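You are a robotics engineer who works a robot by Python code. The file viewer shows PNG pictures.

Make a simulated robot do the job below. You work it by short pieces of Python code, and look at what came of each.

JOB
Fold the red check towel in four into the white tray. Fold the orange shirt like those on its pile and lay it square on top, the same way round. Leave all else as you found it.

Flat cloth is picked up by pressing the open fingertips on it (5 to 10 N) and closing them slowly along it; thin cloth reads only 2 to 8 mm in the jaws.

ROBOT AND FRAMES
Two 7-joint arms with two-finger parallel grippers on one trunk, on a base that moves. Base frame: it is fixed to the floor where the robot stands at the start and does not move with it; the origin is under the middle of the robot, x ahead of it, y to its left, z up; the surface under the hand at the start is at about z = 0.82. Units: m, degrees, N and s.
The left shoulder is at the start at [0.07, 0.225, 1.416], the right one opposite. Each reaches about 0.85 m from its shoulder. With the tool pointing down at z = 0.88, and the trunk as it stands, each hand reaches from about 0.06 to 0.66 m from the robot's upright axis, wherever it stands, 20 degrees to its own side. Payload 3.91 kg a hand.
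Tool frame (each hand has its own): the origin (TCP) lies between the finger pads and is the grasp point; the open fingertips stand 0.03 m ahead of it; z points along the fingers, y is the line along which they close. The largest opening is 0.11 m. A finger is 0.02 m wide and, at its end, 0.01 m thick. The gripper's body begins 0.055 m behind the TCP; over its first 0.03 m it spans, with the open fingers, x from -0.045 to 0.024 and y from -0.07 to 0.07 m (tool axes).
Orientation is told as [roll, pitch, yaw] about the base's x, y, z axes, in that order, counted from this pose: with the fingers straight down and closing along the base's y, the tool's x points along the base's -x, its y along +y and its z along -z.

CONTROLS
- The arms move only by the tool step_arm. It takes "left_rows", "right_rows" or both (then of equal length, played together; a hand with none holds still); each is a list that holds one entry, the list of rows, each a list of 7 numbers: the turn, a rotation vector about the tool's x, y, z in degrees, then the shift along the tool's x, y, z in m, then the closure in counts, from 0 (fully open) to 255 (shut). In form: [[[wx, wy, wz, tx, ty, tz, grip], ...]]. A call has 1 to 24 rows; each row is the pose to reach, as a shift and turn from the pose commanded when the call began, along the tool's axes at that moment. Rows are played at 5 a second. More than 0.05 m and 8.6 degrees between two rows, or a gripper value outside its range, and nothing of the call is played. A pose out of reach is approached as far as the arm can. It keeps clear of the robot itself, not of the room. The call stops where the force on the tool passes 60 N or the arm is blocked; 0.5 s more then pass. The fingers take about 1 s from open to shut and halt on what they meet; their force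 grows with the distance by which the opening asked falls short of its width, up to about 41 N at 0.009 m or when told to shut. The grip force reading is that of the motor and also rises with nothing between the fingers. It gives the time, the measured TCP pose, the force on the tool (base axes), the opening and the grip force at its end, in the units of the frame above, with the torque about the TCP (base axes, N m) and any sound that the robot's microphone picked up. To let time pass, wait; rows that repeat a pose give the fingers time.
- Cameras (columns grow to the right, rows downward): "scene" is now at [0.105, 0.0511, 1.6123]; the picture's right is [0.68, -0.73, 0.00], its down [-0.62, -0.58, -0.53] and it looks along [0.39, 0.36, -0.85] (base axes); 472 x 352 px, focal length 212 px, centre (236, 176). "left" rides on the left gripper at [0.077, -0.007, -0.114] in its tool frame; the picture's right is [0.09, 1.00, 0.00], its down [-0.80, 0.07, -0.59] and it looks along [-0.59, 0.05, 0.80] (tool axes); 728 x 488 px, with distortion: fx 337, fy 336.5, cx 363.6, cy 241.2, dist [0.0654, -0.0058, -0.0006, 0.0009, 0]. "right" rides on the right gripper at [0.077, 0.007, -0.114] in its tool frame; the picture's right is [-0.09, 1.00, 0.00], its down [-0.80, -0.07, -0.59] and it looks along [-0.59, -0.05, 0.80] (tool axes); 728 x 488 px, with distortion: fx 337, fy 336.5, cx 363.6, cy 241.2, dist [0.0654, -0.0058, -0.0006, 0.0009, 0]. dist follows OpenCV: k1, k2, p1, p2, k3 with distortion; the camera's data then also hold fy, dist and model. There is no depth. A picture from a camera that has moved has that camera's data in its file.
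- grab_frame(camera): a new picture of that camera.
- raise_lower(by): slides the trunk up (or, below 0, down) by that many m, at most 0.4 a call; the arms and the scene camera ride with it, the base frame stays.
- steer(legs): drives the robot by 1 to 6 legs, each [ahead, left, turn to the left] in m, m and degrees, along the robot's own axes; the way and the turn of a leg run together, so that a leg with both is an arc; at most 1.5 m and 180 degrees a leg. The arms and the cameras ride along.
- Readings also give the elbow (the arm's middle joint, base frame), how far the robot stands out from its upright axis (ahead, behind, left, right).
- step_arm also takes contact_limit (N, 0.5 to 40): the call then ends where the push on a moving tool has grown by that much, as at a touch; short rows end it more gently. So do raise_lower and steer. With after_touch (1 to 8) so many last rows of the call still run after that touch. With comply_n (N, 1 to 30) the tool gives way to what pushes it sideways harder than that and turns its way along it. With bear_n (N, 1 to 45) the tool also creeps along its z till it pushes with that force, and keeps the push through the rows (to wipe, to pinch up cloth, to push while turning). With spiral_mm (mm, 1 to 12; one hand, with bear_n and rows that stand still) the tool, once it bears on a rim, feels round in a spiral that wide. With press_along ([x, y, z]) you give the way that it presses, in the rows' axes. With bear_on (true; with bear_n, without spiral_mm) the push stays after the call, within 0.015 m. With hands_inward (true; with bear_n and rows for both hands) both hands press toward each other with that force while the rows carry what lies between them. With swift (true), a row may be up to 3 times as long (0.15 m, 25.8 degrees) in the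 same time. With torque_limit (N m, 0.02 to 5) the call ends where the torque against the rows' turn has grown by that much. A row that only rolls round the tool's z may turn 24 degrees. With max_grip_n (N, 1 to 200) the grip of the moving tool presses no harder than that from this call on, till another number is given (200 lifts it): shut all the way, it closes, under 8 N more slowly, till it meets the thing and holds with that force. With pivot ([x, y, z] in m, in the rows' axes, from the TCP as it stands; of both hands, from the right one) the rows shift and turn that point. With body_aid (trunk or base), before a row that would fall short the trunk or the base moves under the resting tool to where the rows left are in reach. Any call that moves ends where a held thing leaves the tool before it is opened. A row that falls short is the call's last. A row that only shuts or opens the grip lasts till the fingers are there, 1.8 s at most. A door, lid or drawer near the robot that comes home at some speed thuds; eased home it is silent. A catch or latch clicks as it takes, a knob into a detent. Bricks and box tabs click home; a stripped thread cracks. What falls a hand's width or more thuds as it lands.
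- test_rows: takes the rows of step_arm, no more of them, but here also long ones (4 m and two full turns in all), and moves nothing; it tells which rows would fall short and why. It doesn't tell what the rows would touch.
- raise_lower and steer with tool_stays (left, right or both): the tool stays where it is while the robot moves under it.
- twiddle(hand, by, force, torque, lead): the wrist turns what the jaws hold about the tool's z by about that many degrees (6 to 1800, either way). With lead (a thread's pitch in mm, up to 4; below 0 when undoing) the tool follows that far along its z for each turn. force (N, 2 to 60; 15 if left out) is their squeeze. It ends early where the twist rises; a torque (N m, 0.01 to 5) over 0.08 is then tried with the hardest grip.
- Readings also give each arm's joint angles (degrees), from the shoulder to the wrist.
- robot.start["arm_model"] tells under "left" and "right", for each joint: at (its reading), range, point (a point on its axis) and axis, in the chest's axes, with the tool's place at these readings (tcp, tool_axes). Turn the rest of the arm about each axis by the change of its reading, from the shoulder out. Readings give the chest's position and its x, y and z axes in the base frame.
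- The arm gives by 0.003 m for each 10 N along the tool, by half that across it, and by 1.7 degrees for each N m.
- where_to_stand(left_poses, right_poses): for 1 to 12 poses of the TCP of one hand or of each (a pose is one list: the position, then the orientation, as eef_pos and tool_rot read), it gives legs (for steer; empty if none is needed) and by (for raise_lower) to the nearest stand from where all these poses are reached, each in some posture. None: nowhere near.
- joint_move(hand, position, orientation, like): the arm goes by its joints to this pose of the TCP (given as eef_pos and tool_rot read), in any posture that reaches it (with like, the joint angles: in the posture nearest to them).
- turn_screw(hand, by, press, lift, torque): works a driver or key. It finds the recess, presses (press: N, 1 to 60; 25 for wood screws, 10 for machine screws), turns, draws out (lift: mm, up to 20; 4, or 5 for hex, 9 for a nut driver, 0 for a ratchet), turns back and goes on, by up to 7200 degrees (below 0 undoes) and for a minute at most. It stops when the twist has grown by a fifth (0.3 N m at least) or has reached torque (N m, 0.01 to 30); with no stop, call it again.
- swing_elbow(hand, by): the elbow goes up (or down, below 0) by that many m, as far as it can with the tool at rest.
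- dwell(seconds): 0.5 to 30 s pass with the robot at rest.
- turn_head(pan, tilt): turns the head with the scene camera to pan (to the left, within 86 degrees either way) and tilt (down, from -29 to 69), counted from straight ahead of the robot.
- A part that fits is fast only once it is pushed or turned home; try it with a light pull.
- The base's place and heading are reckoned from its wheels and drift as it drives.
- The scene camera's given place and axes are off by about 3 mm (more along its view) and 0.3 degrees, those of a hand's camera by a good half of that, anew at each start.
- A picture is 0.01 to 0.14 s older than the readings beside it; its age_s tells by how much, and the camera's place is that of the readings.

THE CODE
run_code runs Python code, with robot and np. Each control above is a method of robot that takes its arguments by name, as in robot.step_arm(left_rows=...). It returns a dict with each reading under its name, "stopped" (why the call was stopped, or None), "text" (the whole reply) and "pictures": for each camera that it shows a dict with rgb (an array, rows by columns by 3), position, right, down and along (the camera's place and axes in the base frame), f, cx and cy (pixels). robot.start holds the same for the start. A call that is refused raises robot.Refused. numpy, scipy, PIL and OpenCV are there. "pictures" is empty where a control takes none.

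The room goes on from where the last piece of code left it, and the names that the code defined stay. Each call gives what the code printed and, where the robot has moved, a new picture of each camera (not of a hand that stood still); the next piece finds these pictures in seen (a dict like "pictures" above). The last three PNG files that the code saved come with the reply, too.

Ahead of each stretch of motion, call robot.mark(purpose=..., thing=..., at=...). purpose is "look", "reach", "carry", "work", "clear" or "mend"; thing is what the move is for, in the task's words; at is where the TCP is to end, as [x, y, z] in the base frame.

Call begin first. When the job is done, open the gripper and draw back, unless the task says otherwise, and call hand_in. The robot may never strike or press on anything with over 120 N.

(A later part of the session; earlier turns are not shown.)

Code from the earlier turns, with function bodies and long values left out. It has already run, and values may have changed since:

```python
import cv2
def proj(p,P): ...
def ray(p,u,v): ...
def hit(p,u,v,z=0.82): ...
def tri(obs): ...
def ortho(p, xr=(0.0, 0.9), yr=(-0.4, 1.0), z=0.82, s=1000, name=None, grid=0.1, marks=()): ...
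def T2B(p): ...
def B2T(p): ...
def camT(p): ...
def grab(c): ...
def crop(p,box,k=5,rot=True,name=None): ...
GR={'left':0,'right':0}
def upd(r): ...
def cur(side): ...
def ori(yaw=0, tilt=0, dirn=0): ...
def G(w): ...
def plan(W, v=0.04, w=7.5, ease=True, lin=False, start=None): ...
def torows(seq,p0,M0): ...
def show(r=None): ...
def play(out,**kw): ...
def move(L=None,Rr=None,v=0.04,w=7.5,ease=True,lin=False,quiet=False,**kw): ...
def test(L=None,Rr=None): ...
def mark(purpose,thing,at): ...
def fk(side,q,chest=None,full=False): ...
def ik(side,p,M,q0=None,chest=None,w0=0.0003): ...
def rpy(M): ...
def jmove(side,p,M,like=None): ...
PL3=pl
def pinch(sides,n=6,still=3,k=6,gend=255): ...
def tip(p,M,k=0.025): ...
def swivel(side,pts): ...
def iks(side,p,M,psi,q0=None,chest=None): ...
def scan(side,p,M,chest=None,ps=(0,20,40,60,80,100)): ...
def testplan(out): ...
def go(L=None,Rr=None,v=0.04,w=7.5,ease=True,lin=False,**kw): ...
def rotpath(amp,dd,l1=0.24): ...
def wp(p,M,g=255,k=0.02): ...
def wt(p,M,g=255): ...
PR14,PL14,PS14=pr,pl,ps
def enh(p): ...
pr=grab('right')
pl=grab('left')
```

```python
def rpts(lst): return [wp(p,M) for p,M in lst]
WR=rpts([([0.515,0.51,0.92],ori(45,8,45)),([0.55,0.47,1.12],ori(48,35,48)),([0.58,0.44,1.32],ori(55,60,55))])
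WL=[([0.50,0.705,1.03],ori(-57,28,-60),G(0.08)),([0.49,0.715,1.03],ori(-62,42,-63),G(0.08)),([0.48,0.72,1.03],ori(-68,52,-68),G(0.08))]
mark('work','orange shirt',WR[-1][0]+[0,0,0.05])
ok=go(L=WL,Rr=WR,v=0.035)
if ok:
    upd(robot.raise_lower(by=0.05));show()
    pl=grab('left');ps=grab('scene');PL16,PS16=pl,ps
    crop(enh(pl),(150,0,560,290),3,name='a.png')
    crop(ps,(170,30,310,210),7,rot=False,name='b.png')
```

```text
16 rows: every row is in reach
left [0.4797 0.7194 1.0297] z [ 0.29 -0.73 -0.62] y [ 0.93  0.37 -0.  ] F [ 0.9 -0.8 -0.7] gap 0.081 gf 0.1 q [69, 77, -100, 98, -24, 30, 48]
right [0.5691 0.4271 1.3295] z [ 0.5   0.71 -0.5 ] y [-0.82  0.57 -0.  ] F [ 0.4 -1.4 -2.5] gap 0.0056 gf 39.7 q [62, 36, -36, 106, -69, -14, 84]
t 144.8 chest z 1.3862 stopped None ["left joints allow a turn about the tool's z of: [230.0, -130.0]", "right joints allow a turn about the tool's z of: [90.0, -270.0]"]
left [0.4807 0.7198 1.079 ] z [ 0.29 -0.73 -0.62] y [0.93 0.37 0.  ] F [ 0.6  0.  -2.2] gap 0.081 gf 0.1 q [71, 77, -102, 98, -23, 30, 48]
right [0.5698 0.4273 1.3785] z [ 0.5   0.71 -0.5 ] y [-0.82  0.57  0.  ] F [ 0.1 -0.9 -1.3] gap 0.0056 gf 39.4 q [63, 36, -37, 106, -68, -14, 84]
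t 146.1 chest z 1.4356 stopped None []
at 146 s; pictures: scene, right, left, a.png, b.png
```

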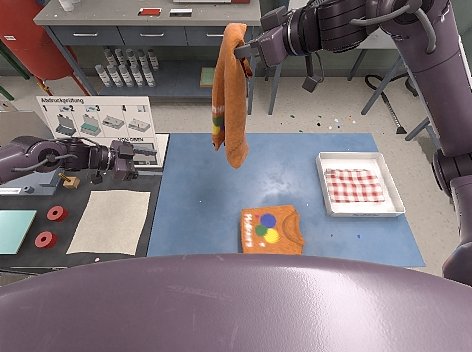

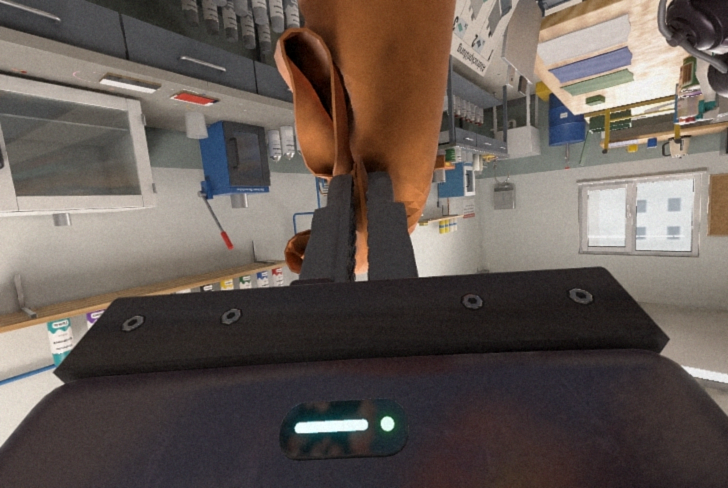

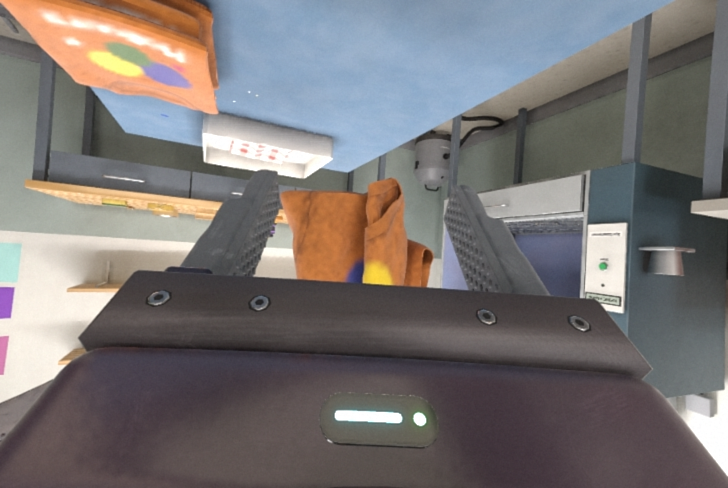

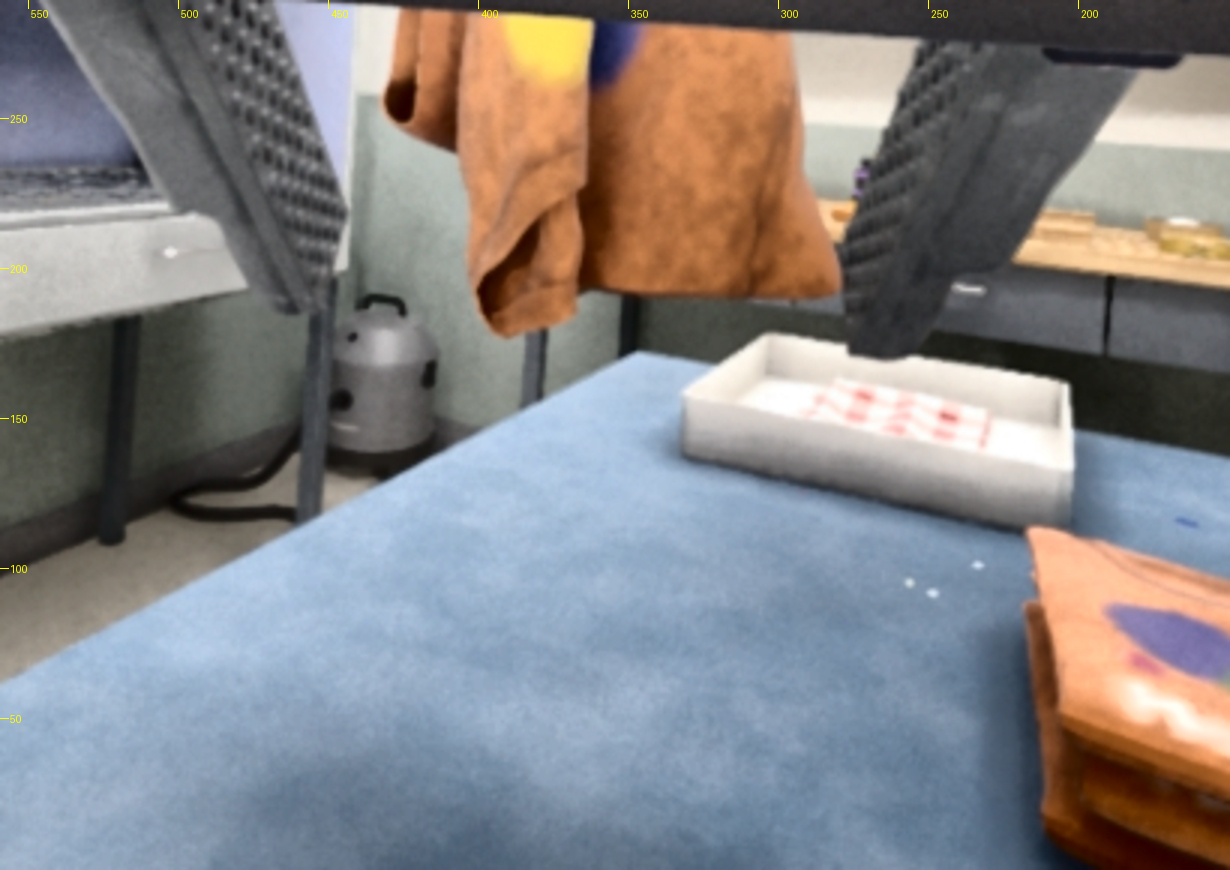

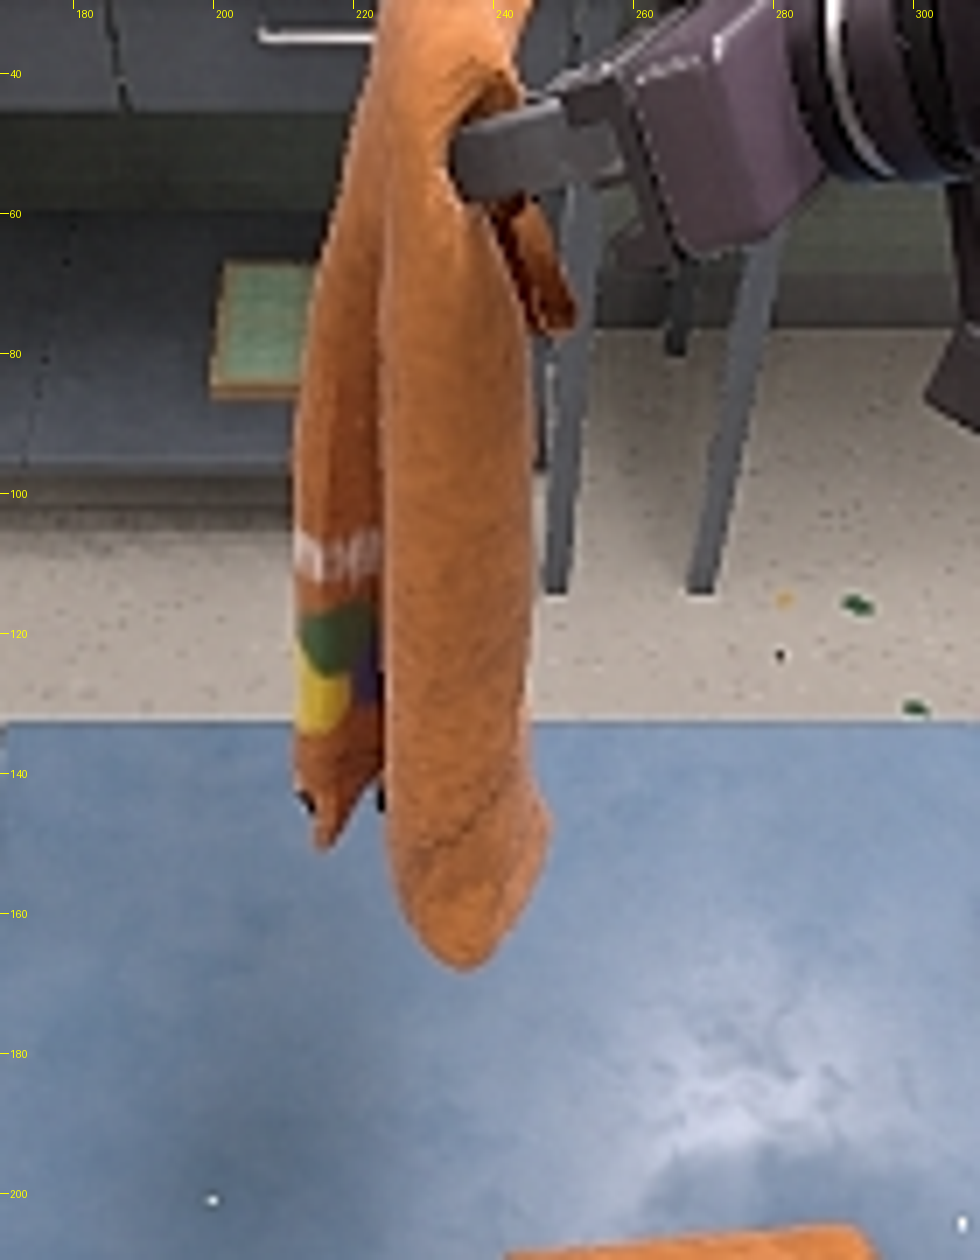

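```python
pr=grab('right');PR16=pr
crop(enh(pr),(255,0,475,290),4,name='a.png')
crop(enh(ps),(205,10,275,100),12,rot=False,name='b.png')
print('collar',tri([(pl,393,178),(ps,216,151)]),'near shoulder',tri([(pl,280,191),(ps,236,168)]))
```

```text
collar (array([0.59312301, 0.52700471, 1.00443401]), [array([-5.2, -4.5]), array([-0.6, -1.9])]) near shoulder (array([0.49626043, 0.45125017, 1.02737271]), [array([0.8, 0.6]), array([0. , 0.4])])
at 148 s; pictures: a.png, b.png
```

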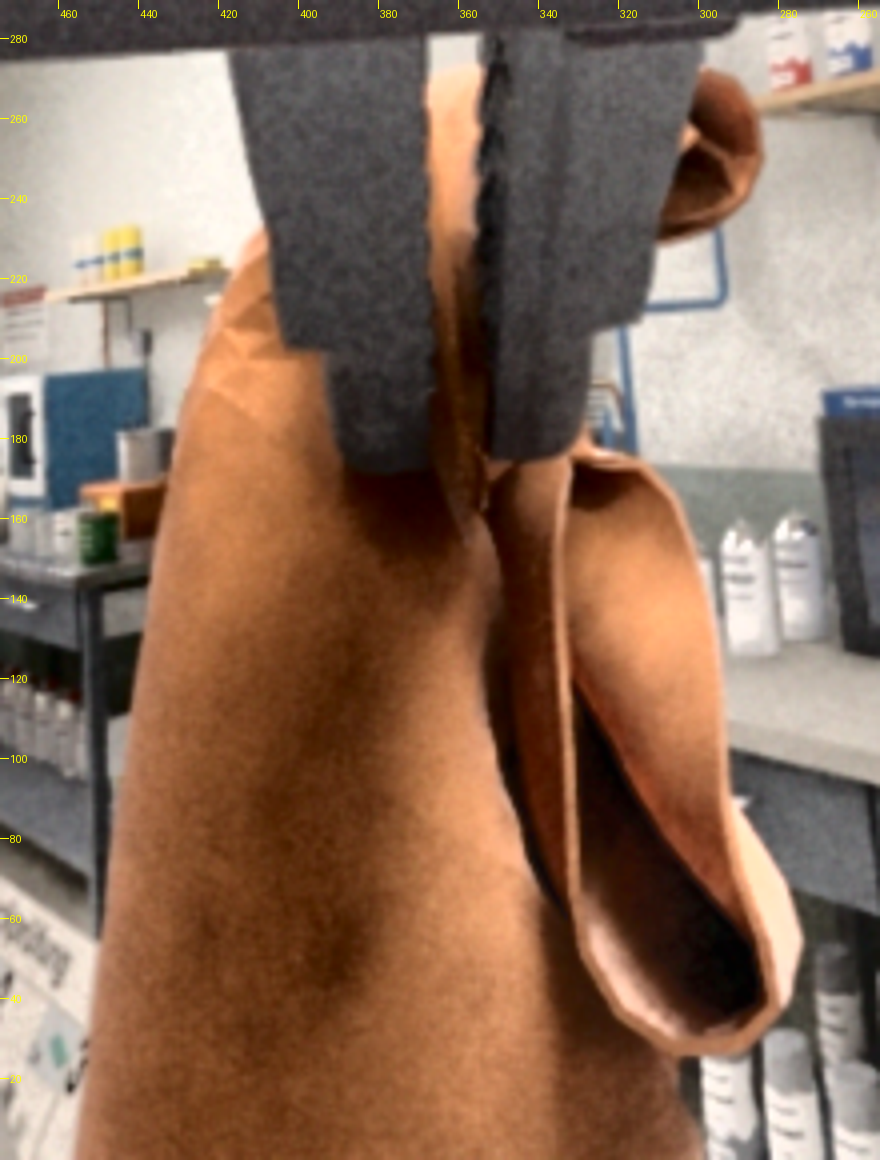

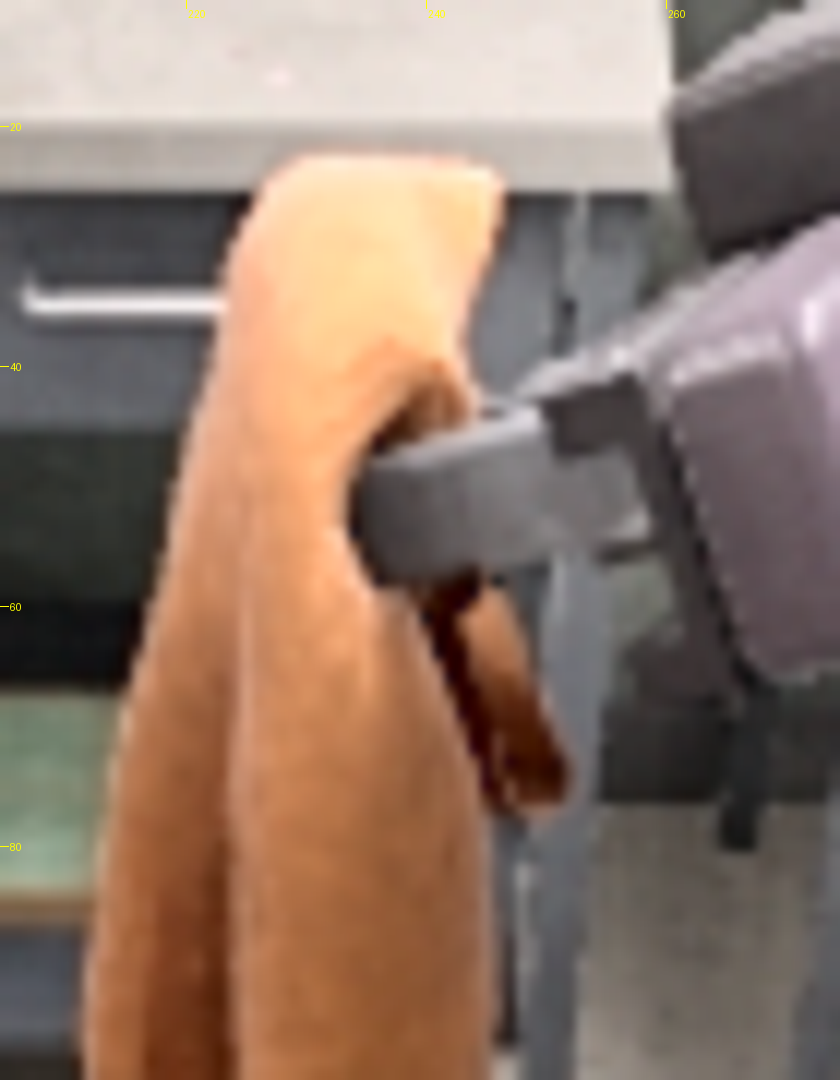

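```python
C=np.array([0.496,0.451,1.027]);Mg=ori(-10,68,-10)
pre=C+[0,0.0,0.016]-0.085*Mg[:,2]
mark('reach','orange shirt',pre)
ok=go(L=[([0.43,0.60,1.08],ori(-42,60,-42),G(0.08)),(pre,Mg,G(0.08))],w=6.5)
if ok:
    pl=grab('left');ps=grab('scene');PL17,PS17=pl,ps
    crop(enh(pl),(200,20,540,290),4,name='a.png')
    crop(ps,(190,100,280,200),10,rot=False,name='b.png')
    print(proj(pl,C))
```

```text
11 rows: every row is in reach
left [0.4178 0.463  1.0766] z [ 0.91 -0.16 -0.37] y [0.18 0.98 0.  ] F [ 2.3 -0.1 -0.9] gap 0.081 gf 0.0 q [29, 28, -102, 111, 79, -44, 16]
right [0.5686 0.425  1.3793] z [ 0.5   0.71 -0.5 ] y [-0.82  0.57 -0.  ] F [ 0.5 -0.7 -1.8] gap 0.0056 gf 39.1 q [63, 36, -37, 106, -68, -14, 84]
t 150.3 chest z 1.4355 stopped None ["left joints allow a turn about the tool's z of: [190.0, -190.0]"]
[369.54939633 117.07117534]
at 151 s; pictures: scene, left, a.png, b.png
```

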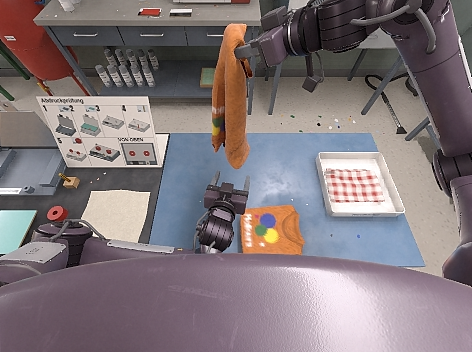

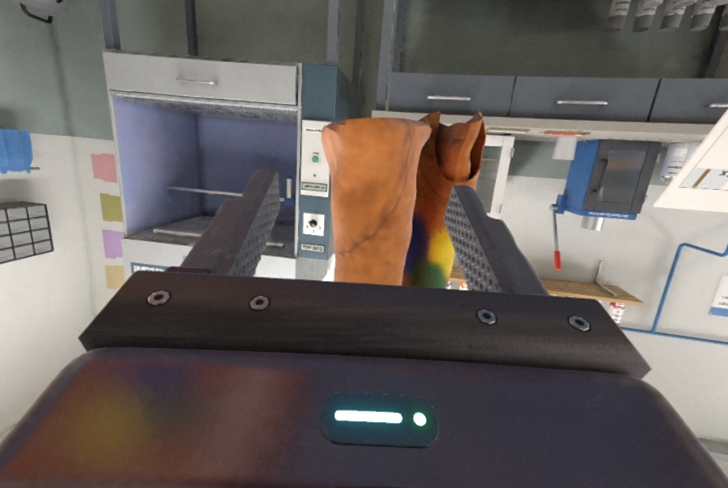

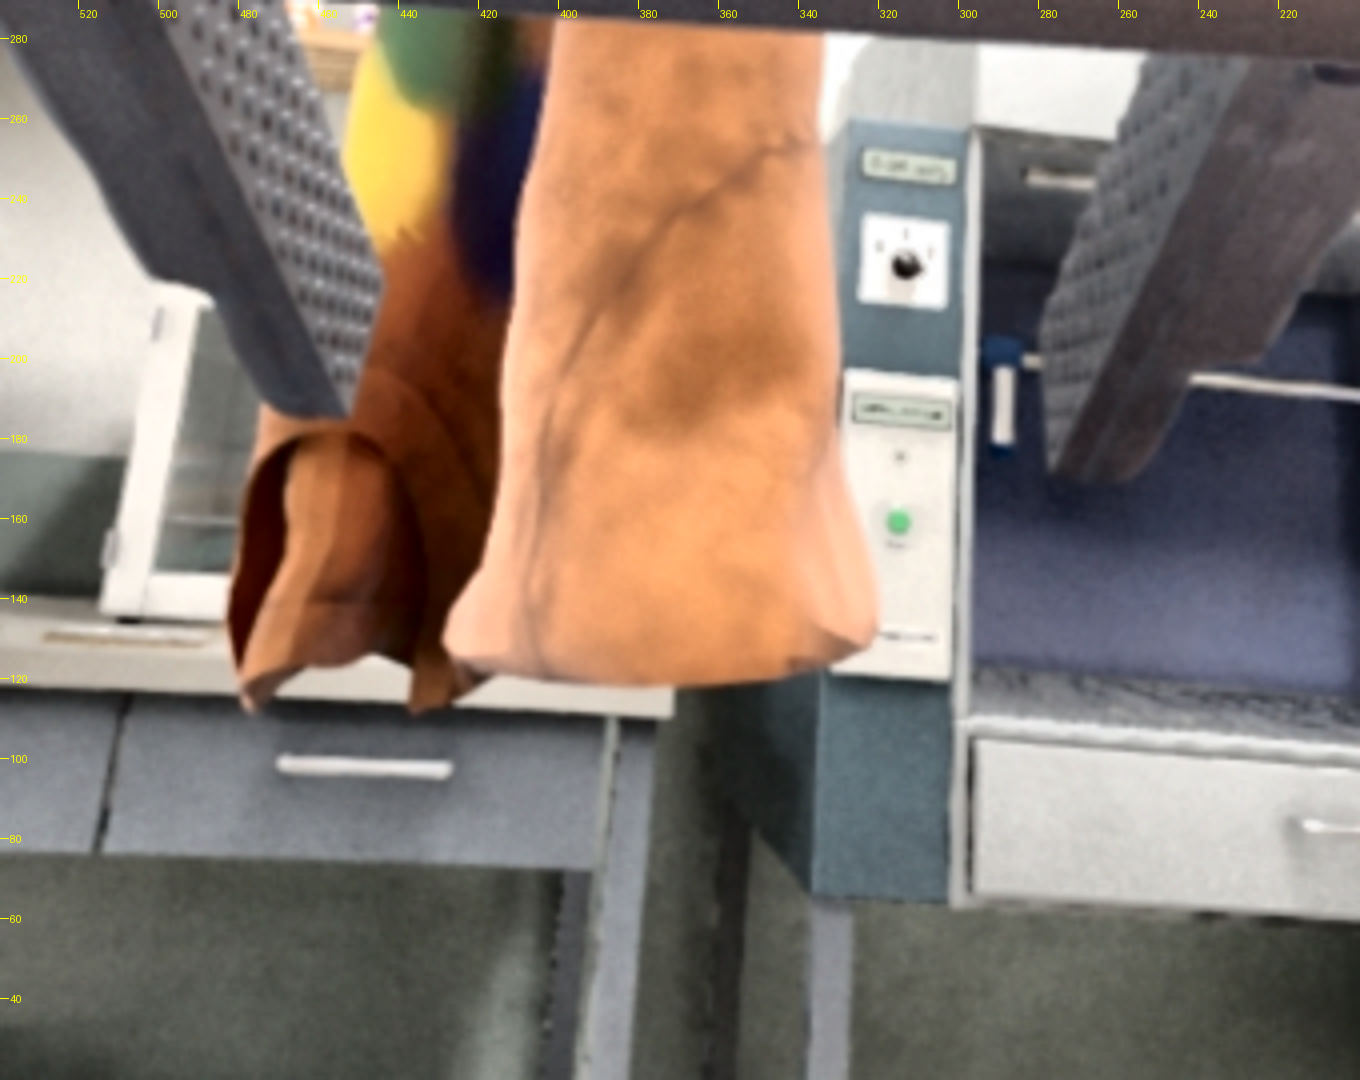

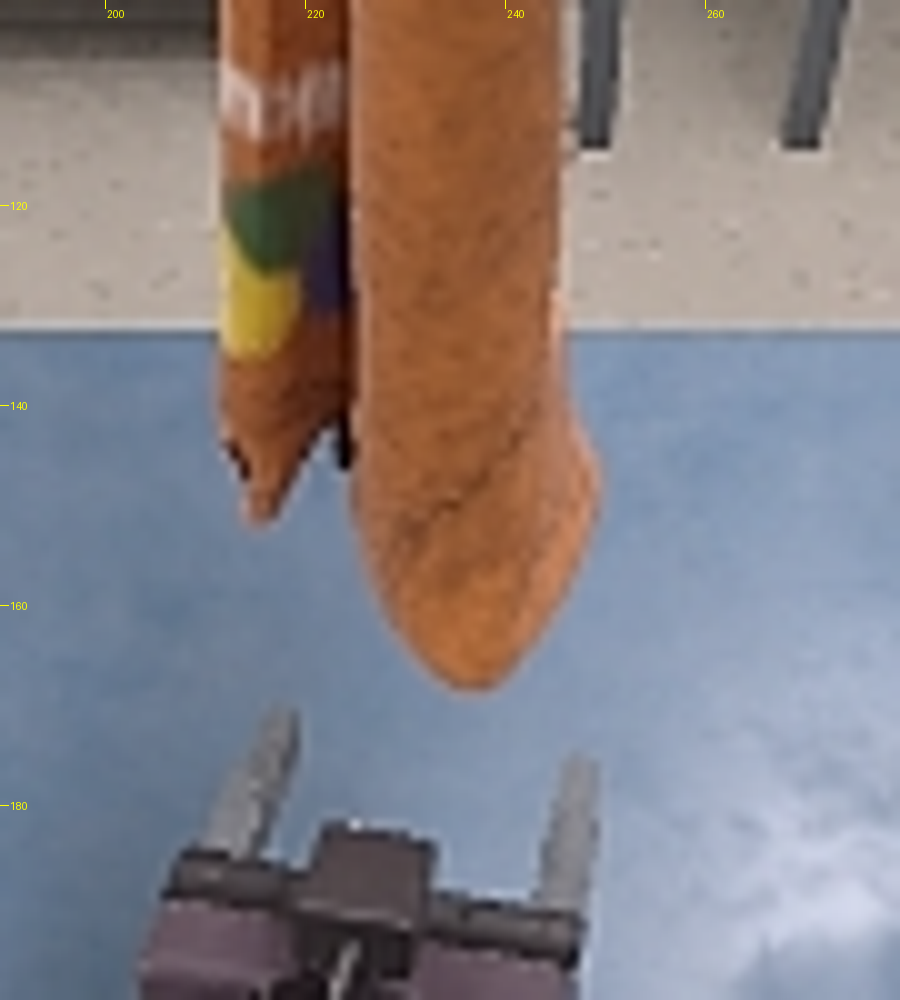

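```python
def close(sides,gs=(200,255,255)):
    a={s+'_rows':[[[0,0,0,0,0,0,max(float(g),GR[s])] for g in gs]] for s in sides}
    r=upd(robot.step_arm(**a))
    for s in sides:GR[s]=gs[-1]
    show();return r
def opn(sides,w):
    r=upd(robot.step_arm(**{s+'_rows':[[[0,0,0,0,0,0,G(w)]]] for s in sides}))
    for s in sides:GR[s]=G(w)
    return r
tips=C+0.024*np.array([np.cos(np.radians(-10)),np.sin(np.radians(-10)),0])+[0,0.006,0.008]
tcp=tips-0.03*Mg[:,2]
mark('reach','orange shirt',tcp)
ok=go(L=[(tcp,Mg,G(0.075))],v=0.02)
close(['left'],(170,255,255))
pl=grab('left');crop(enh(pl),(240,40,500,290),4,name='a.png')
```

```text
6 rows: every row is in reach
left [0.4918 0.459  1.0464] z [ 0.91 -0.16 -0.37] y [ 0.17  0.99 -0.  ] F [ 1.8 -0.9 -1.6] gap 0.0747 gf 0.1 q [29, 27, -90, 99, 58, -43, 32]
right [0.5687 0.425  1.3791] z [ 0.5   0.71 -0.5 ] y [-0.82  0.57  0.  ] F [ 1.  -1.2 -1.6] gap 0.0056 gf 39.3 q [63, 36, -37, 106, -68, -14, 84]
t 153.2 chest z 1.4349 stopped None ["left joints allow a turn about the tool's z of: [280.0, -180.0]"]
left [0.4923 0.4589 1.0464] z [ 0.91 -0.16 -0.37] y [ 0.17  0.99 -0.  ] F [ 1.5 -1.4 -2. ] gap 0.0041 gf 41.2 q [29, 27, -90, 99, 58, -42, 32]
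right [0.5688 0.425  1.3791] z [ 0.5   0.71 -0.5 ] y [-0.82  0.58  0.  ] F [ 0.9 -1.  -1.7] gap 0.0056 gf 39.8 q [63, 36, -37, 106, -68, -14, 84]
t 160.8 chest z 1.4349 stopped None ["left joints allow a turn about the tool's z of: [280.0, -180.0]"]
at 161 s; pictures: scene, left, a.png
```

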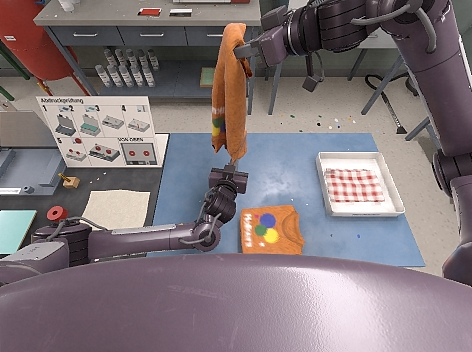

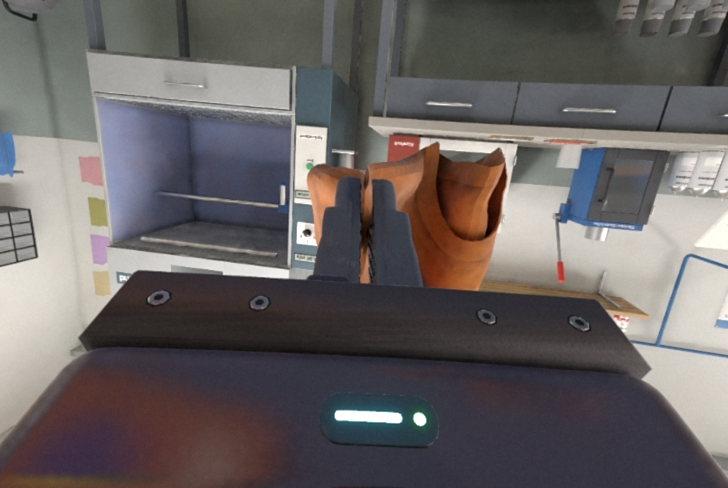

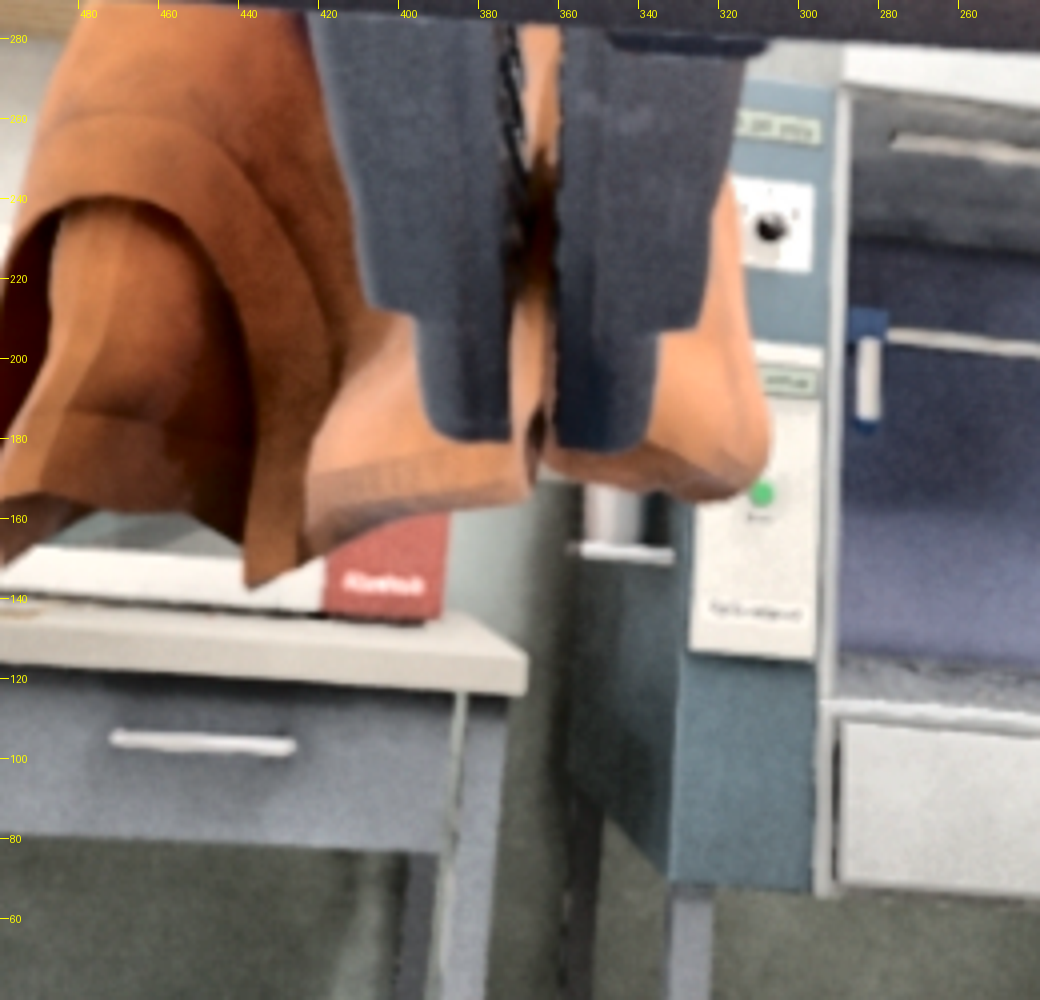

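```python
WL=[wp([0.53,0.55,1.12],ori(-22-55,64,-22)),wp([0.54,0.60,1.25],ori(-38-115,60,-38)),wp([0.55,0.56,1.37],ori(-50-170,56,-50))]
WR=[wp([0.57,0.35,1.33],ori(60,60,60)),wp([0.56,0.30,1.22],ori(65,60,65)),wp([0.55,0.37,1.11],ori(70,60,70))]
mark('work','orange shirt',WL[-1][0])
ok=go(L=WL,Rr=WR,v=0.035,w=8)
if ok:
    mark('clear','orange shirt',[0.50,0.28,1.10])
    opn(['right'],0.06)
    ok=go(Rr=[([0.495,0.27,1.10],ori(72,60,72),G(0.08))],v=0.03)
    upd(robot.dwell(seconds=1.0))
    pr=grab('right');ps=grab('scene');PR18,PS18=pr,ps
    crop(enh(pr),(150,0,560,290),3,name='a.png')
    crop(enh(ps),(130,20,280,210),6,rot=False,name='b.png')
```

```text
26 rows: left hand would fall short: row 23, 24 (row 23: joint 5, 7 at its end (1 is at the shoulder); short by 0.007 m and 144.0 degrees; another posture of the arm reaches the last pose; with body_aid the robot looks for a place from which the rows are in reach)
at 161 s; pictures: scene
```

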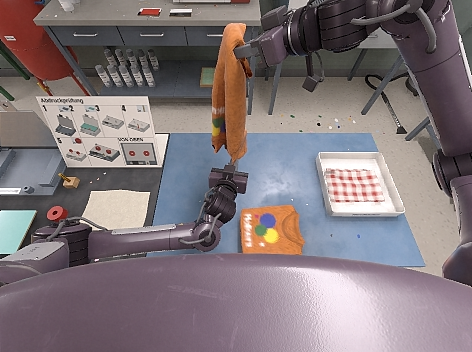

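```python
for w in WL: print(np.round(w[0],2));scan('left',w[0],w[1],ps=(30,60,90,110))
for roll in(110,130,150):
    WL=[wp([0.53,0.55,1.12],ori(-22-roll/3,64,-22)),wp([0.54,0.60,1.25],ori(-42-roll*2/3,62,-42)),wp([0.55,0.56,1.37],ori(-60-roll,58,-60))]
    print(roll,end=' ');testplan(plan({'left':WL,'right':WR},v=0.035,w=8))
```

```text
[0.51 0.56 1.13]
   psi 30 [ -9  25 -19 120  -9 -37 -30] err 0.00 margin 24
   psi 60 [  6  47 -41 120   3 -36 -11] err 0.00 margin 24
   psi 90 [ 45  60 -86 120  16 -38   8] err 0.00 margin 24
   psi 110 [  78   56 -123  120   23  -41   22] err 0.00 margin 24
[0.53 0.61 1.26]
   psi 30 [ 14  32   4 121 -73 -28 -49] err 0.00 margin 11
   psi 60 [ 19  58 -14 124 -50 -18 -39] err 0.00 margin 20
   psi 90 [ 70  77 -77 125 -26 -11 -27] err 0.00 margin 19
   psi 110 [ 130   70 -146  126   -9   -9  -19] err 0.00 margin 1
[0.54 0.57 1.38]
   psi 30 [ 50  34 -10 110 -92 -16 -87] err 0.00 margin -8
   psi 60 [ 64  56 -37 114 -67  -2 -80] err 0.00 margin 17
   psi 90 [112  67 -97 117 -41   9 -70] err 0.00 margin 27
   psi 110 [ 145   59 -138  118  -21   13  -61] err 0.00 margin 9
110 20 rows: every row is in reach
130 22 rows: every row is in reach
150 24 rows: every row is in reach
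at 161 s; pictures: scene
```

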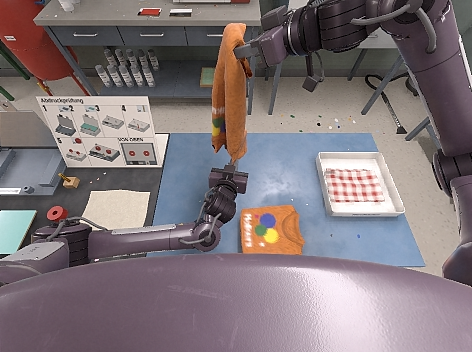

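```python
mark('work','orange shirt',WL[-1][0])
ok=go(L=WL,Rr=WR,v=0.035,w=8)
if ok:
    mark('clear','orange shirt',[0.50,0.28,1.10])
    opn(['right'],0.06)
    ok=go(Rr=[([0.495,0.27,1.10],ori(72,60,72),G(0.08))],v=0.03)
    upd(robot.dwell(seconds=1.0))
    pr=grab('right');ps=grab('scene');PR18,PS18=pr,ps
    crop(enh(pr),(150,0,560,290),3,name='a.png')
    crop(enh(ps),(130,20,280,210),6,rot=False,name='b.png')
```

```text
24 rows: every row is in reach
left [0.5407 0.5754 1.3809] z [ 0.42 -0.74 -0.53] y [-0.62 -0.66  0.42] F [ 0.7 -0.8 -3.5] gap 0.0041 gf 40.7 q [93, 67, -76, 112, -46, 17, -62]
right [0.5441 0.3547 1.1202] z [ 0.3   0.81 -0.5 ] y [-0.94  0.34 -0.  ] F [ 1.4 -1.7 -0.2] gap 0.0056 gf 39.6 q [32, 46, -39, 94, -50, 8, 40]
t 166.2 chest z 1.4358 stopped None ["left joints allow a turn about the tool's z of: [110.0, -240.0]", "right joints allow a turn about the tool's z of: [150.0, -230.0]"]
5 rows: every row is in reach
left [0.541  0.575  1.3806] z [ 0.42 -0.73 -0.53] y [-0.62 -0.66  0.42] F [ 0.9 -1.4 -1.8] gap 0.0041 gf 41.0 q [93, 67, -76, 112, -46, 17, -62]
right [0.4948 0.2703 1.1006] z [ 0.27  0.82 -0.5 ] y [-0.95  0.31  0.  ] F [ 1.2 -1.3 -1.3] gap 0.0807 gf 0.1 q [21, 59, -34, 98, -49, 20, 35]
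t 170.0 chest z 1.4358 stopped None ["right joints allow a turn about the tool's z of: [150.0, -220.0]"]
at 171 s; pictures: scene, right, left, a.png, b.png
```

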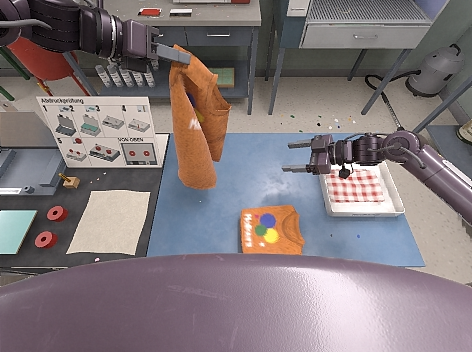

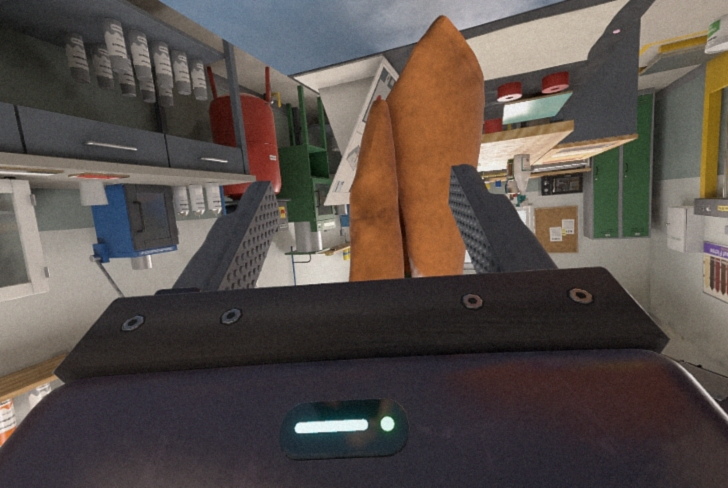

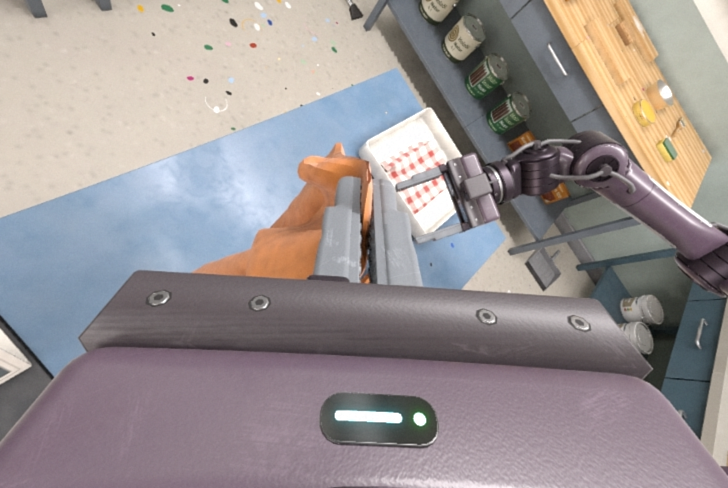

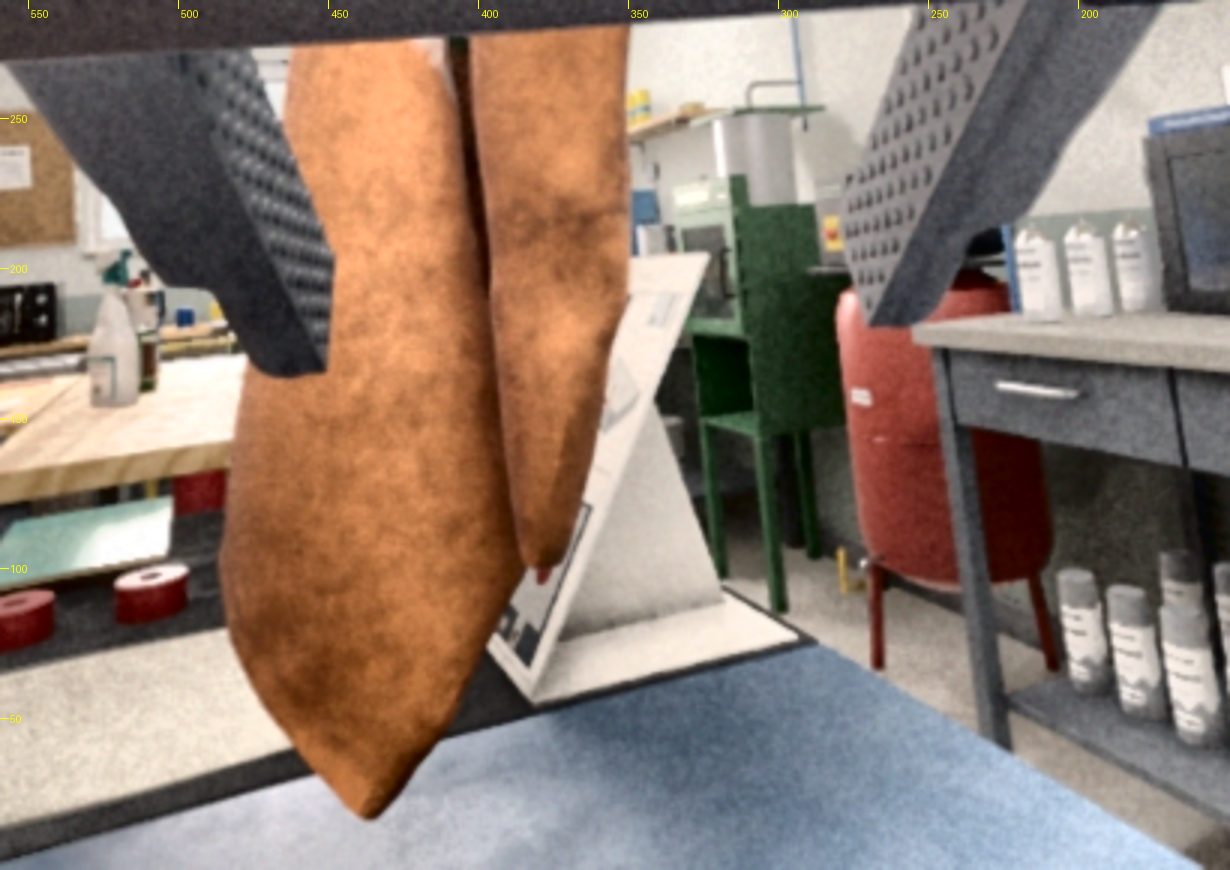

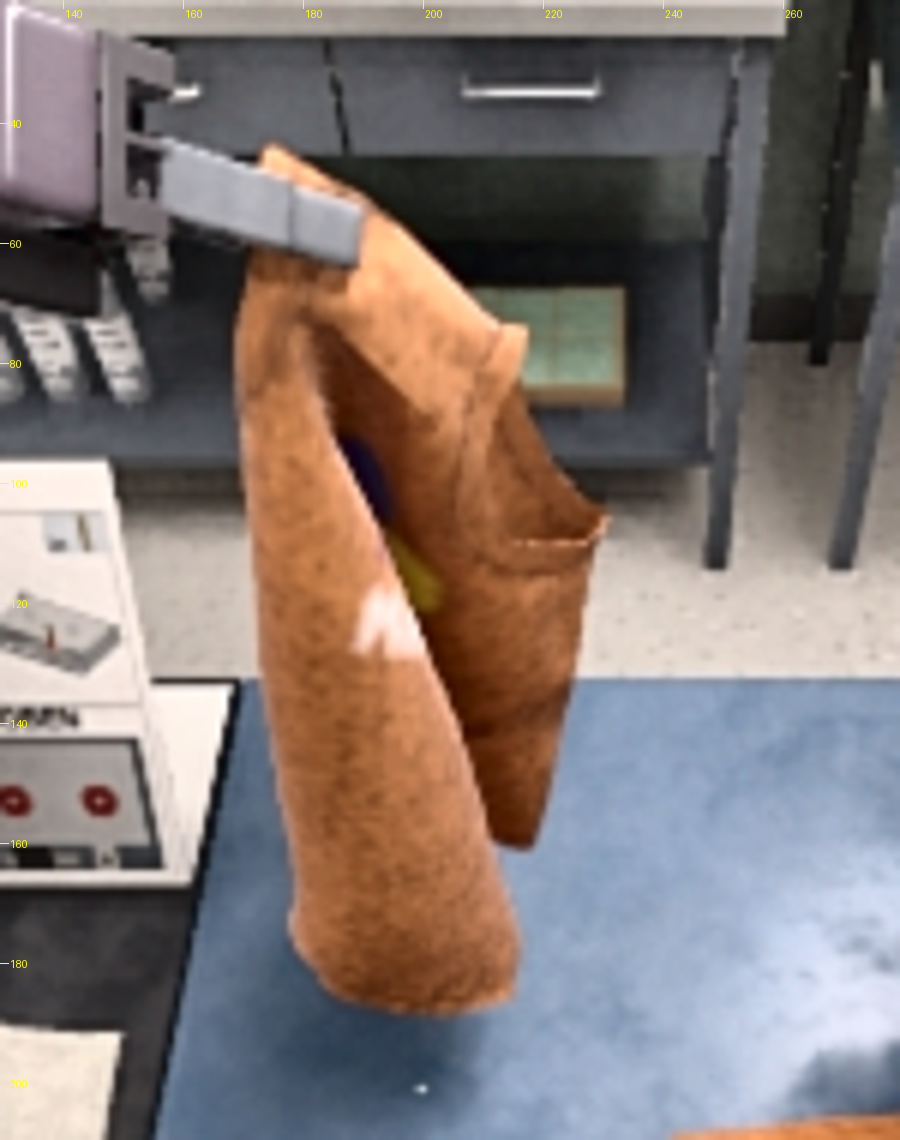

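```python
print('sleeve end',tri([(pr,379,99),(ps,218.5,161)]))
print('seam',tri([(pr,375,215),(ps,224.5,135)]))
print('hem low',tri([(pr,441,15),(ps,215,186)]))
pl=grab('left');PL18=pl
crop(enh(pl),(170,120,420,300),5,rot=False,name='a.png')
crop(enh(pr),(330,70,430,290),5,name='b.png')
```

```text
sleeve end (array([0.55800717, 0.51507326, 0.97751214]), [array([-0.5,  0.4]), array([-0. ,  0.2])])
seam (array([0.56696169, 0.48839308, 1.10557302]), [array([-3.2,  2.9]), array([-0.4,  1.5])])
hem low (array([0.4909242 , 0.53039105, 0.90530218]), [array([-0.9,  0.9]), array([0. , 0.3])])
at 174 s; pictures: a.png, b.png
```

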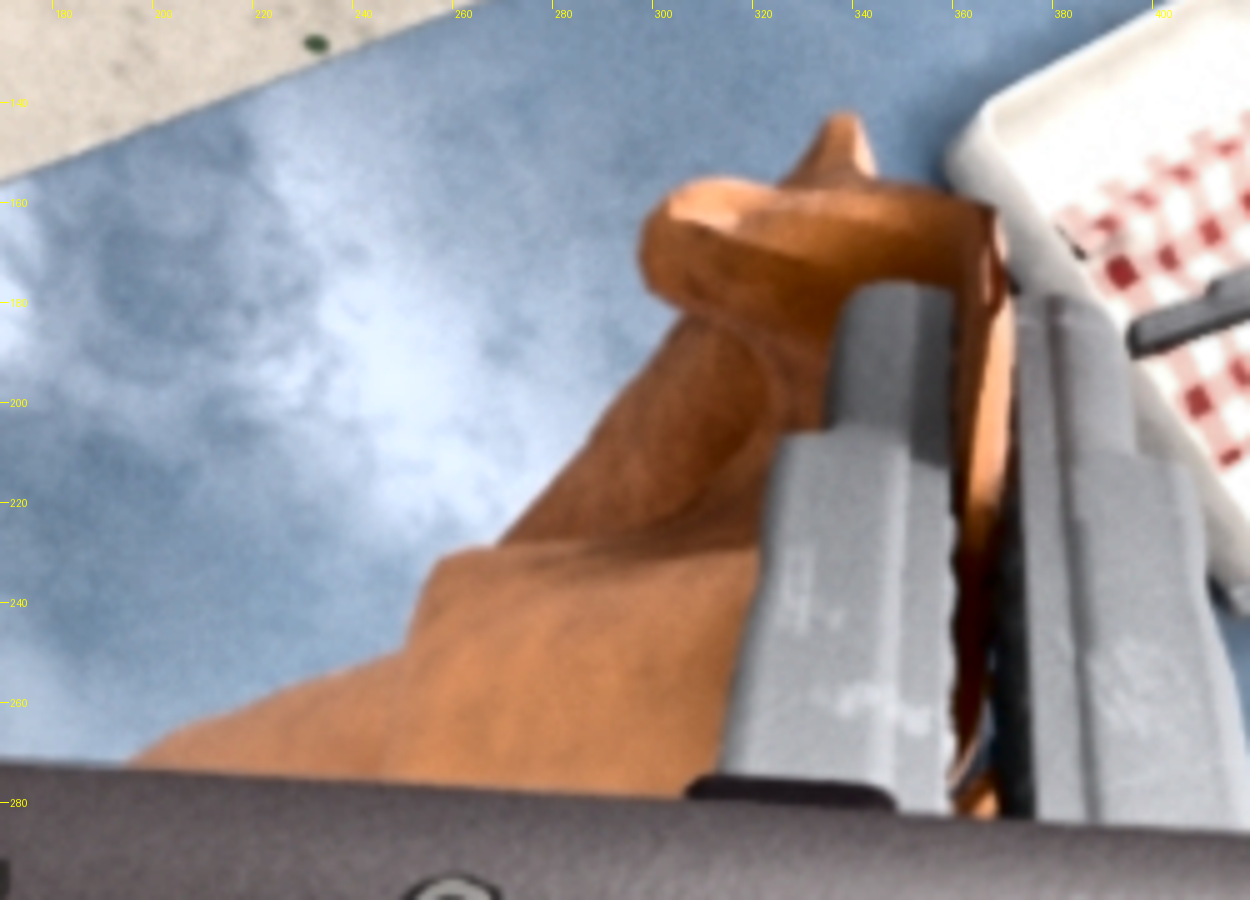

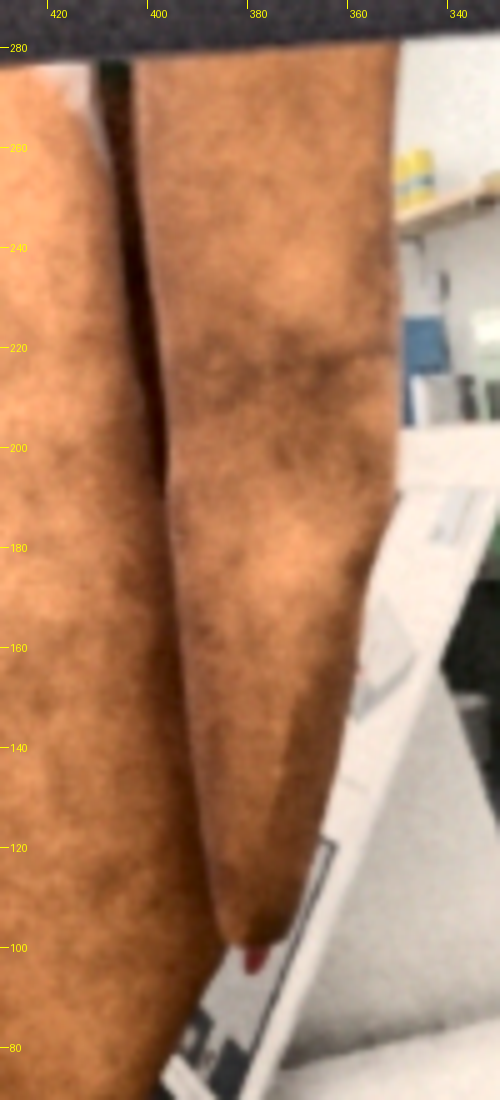

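```python
C=np.array([0.567,0.488,1.105]);Mg=ori(75,78,75)
pre=C-0.075*Mg[:,2]
mark('reach','orange shirt',pre)
ok=go(Rr=[(pre,Mg,G(0.075))],v=0.035)
pr=grab('right');ps=grab('scene');PR19,PS19=pr,ps
crop(enh(pr),(220,20,520,290),4,name='a.png');print(proj(pr,C))
crop(enh(ps),(170,80,290,190),8,rot=False,name='b.png')
```

```text
6 rows: every row is in reach
left [0.541  0.5757 1.3805] z [ 0.42 -0.74 -0.53] y [-0.62 -0.66  0.42] F [ 1.6 -1.9 -1.8] gap 0.0041 gf 40.9 q [93, 67, -76, 112, -46, 17, -62]
right [0.5486 0.4164 1.1207] z [ 0.26  0.94 -0.21] y [-0.96  0.26 -0.  ] F [ 1.  -1.5 -0.6] gap 0.0747 gf 0.0 q [29, 36, -40, 84, -43, 22, 30]
t 176.4 chest z 1.4358 stopped None ["right joints allow a turn about the tool's z of: [160.0, -260.0]"]
[364.36451197 156.03731586]
at 176 s; pictures: scene, right, a.png, b.png
```

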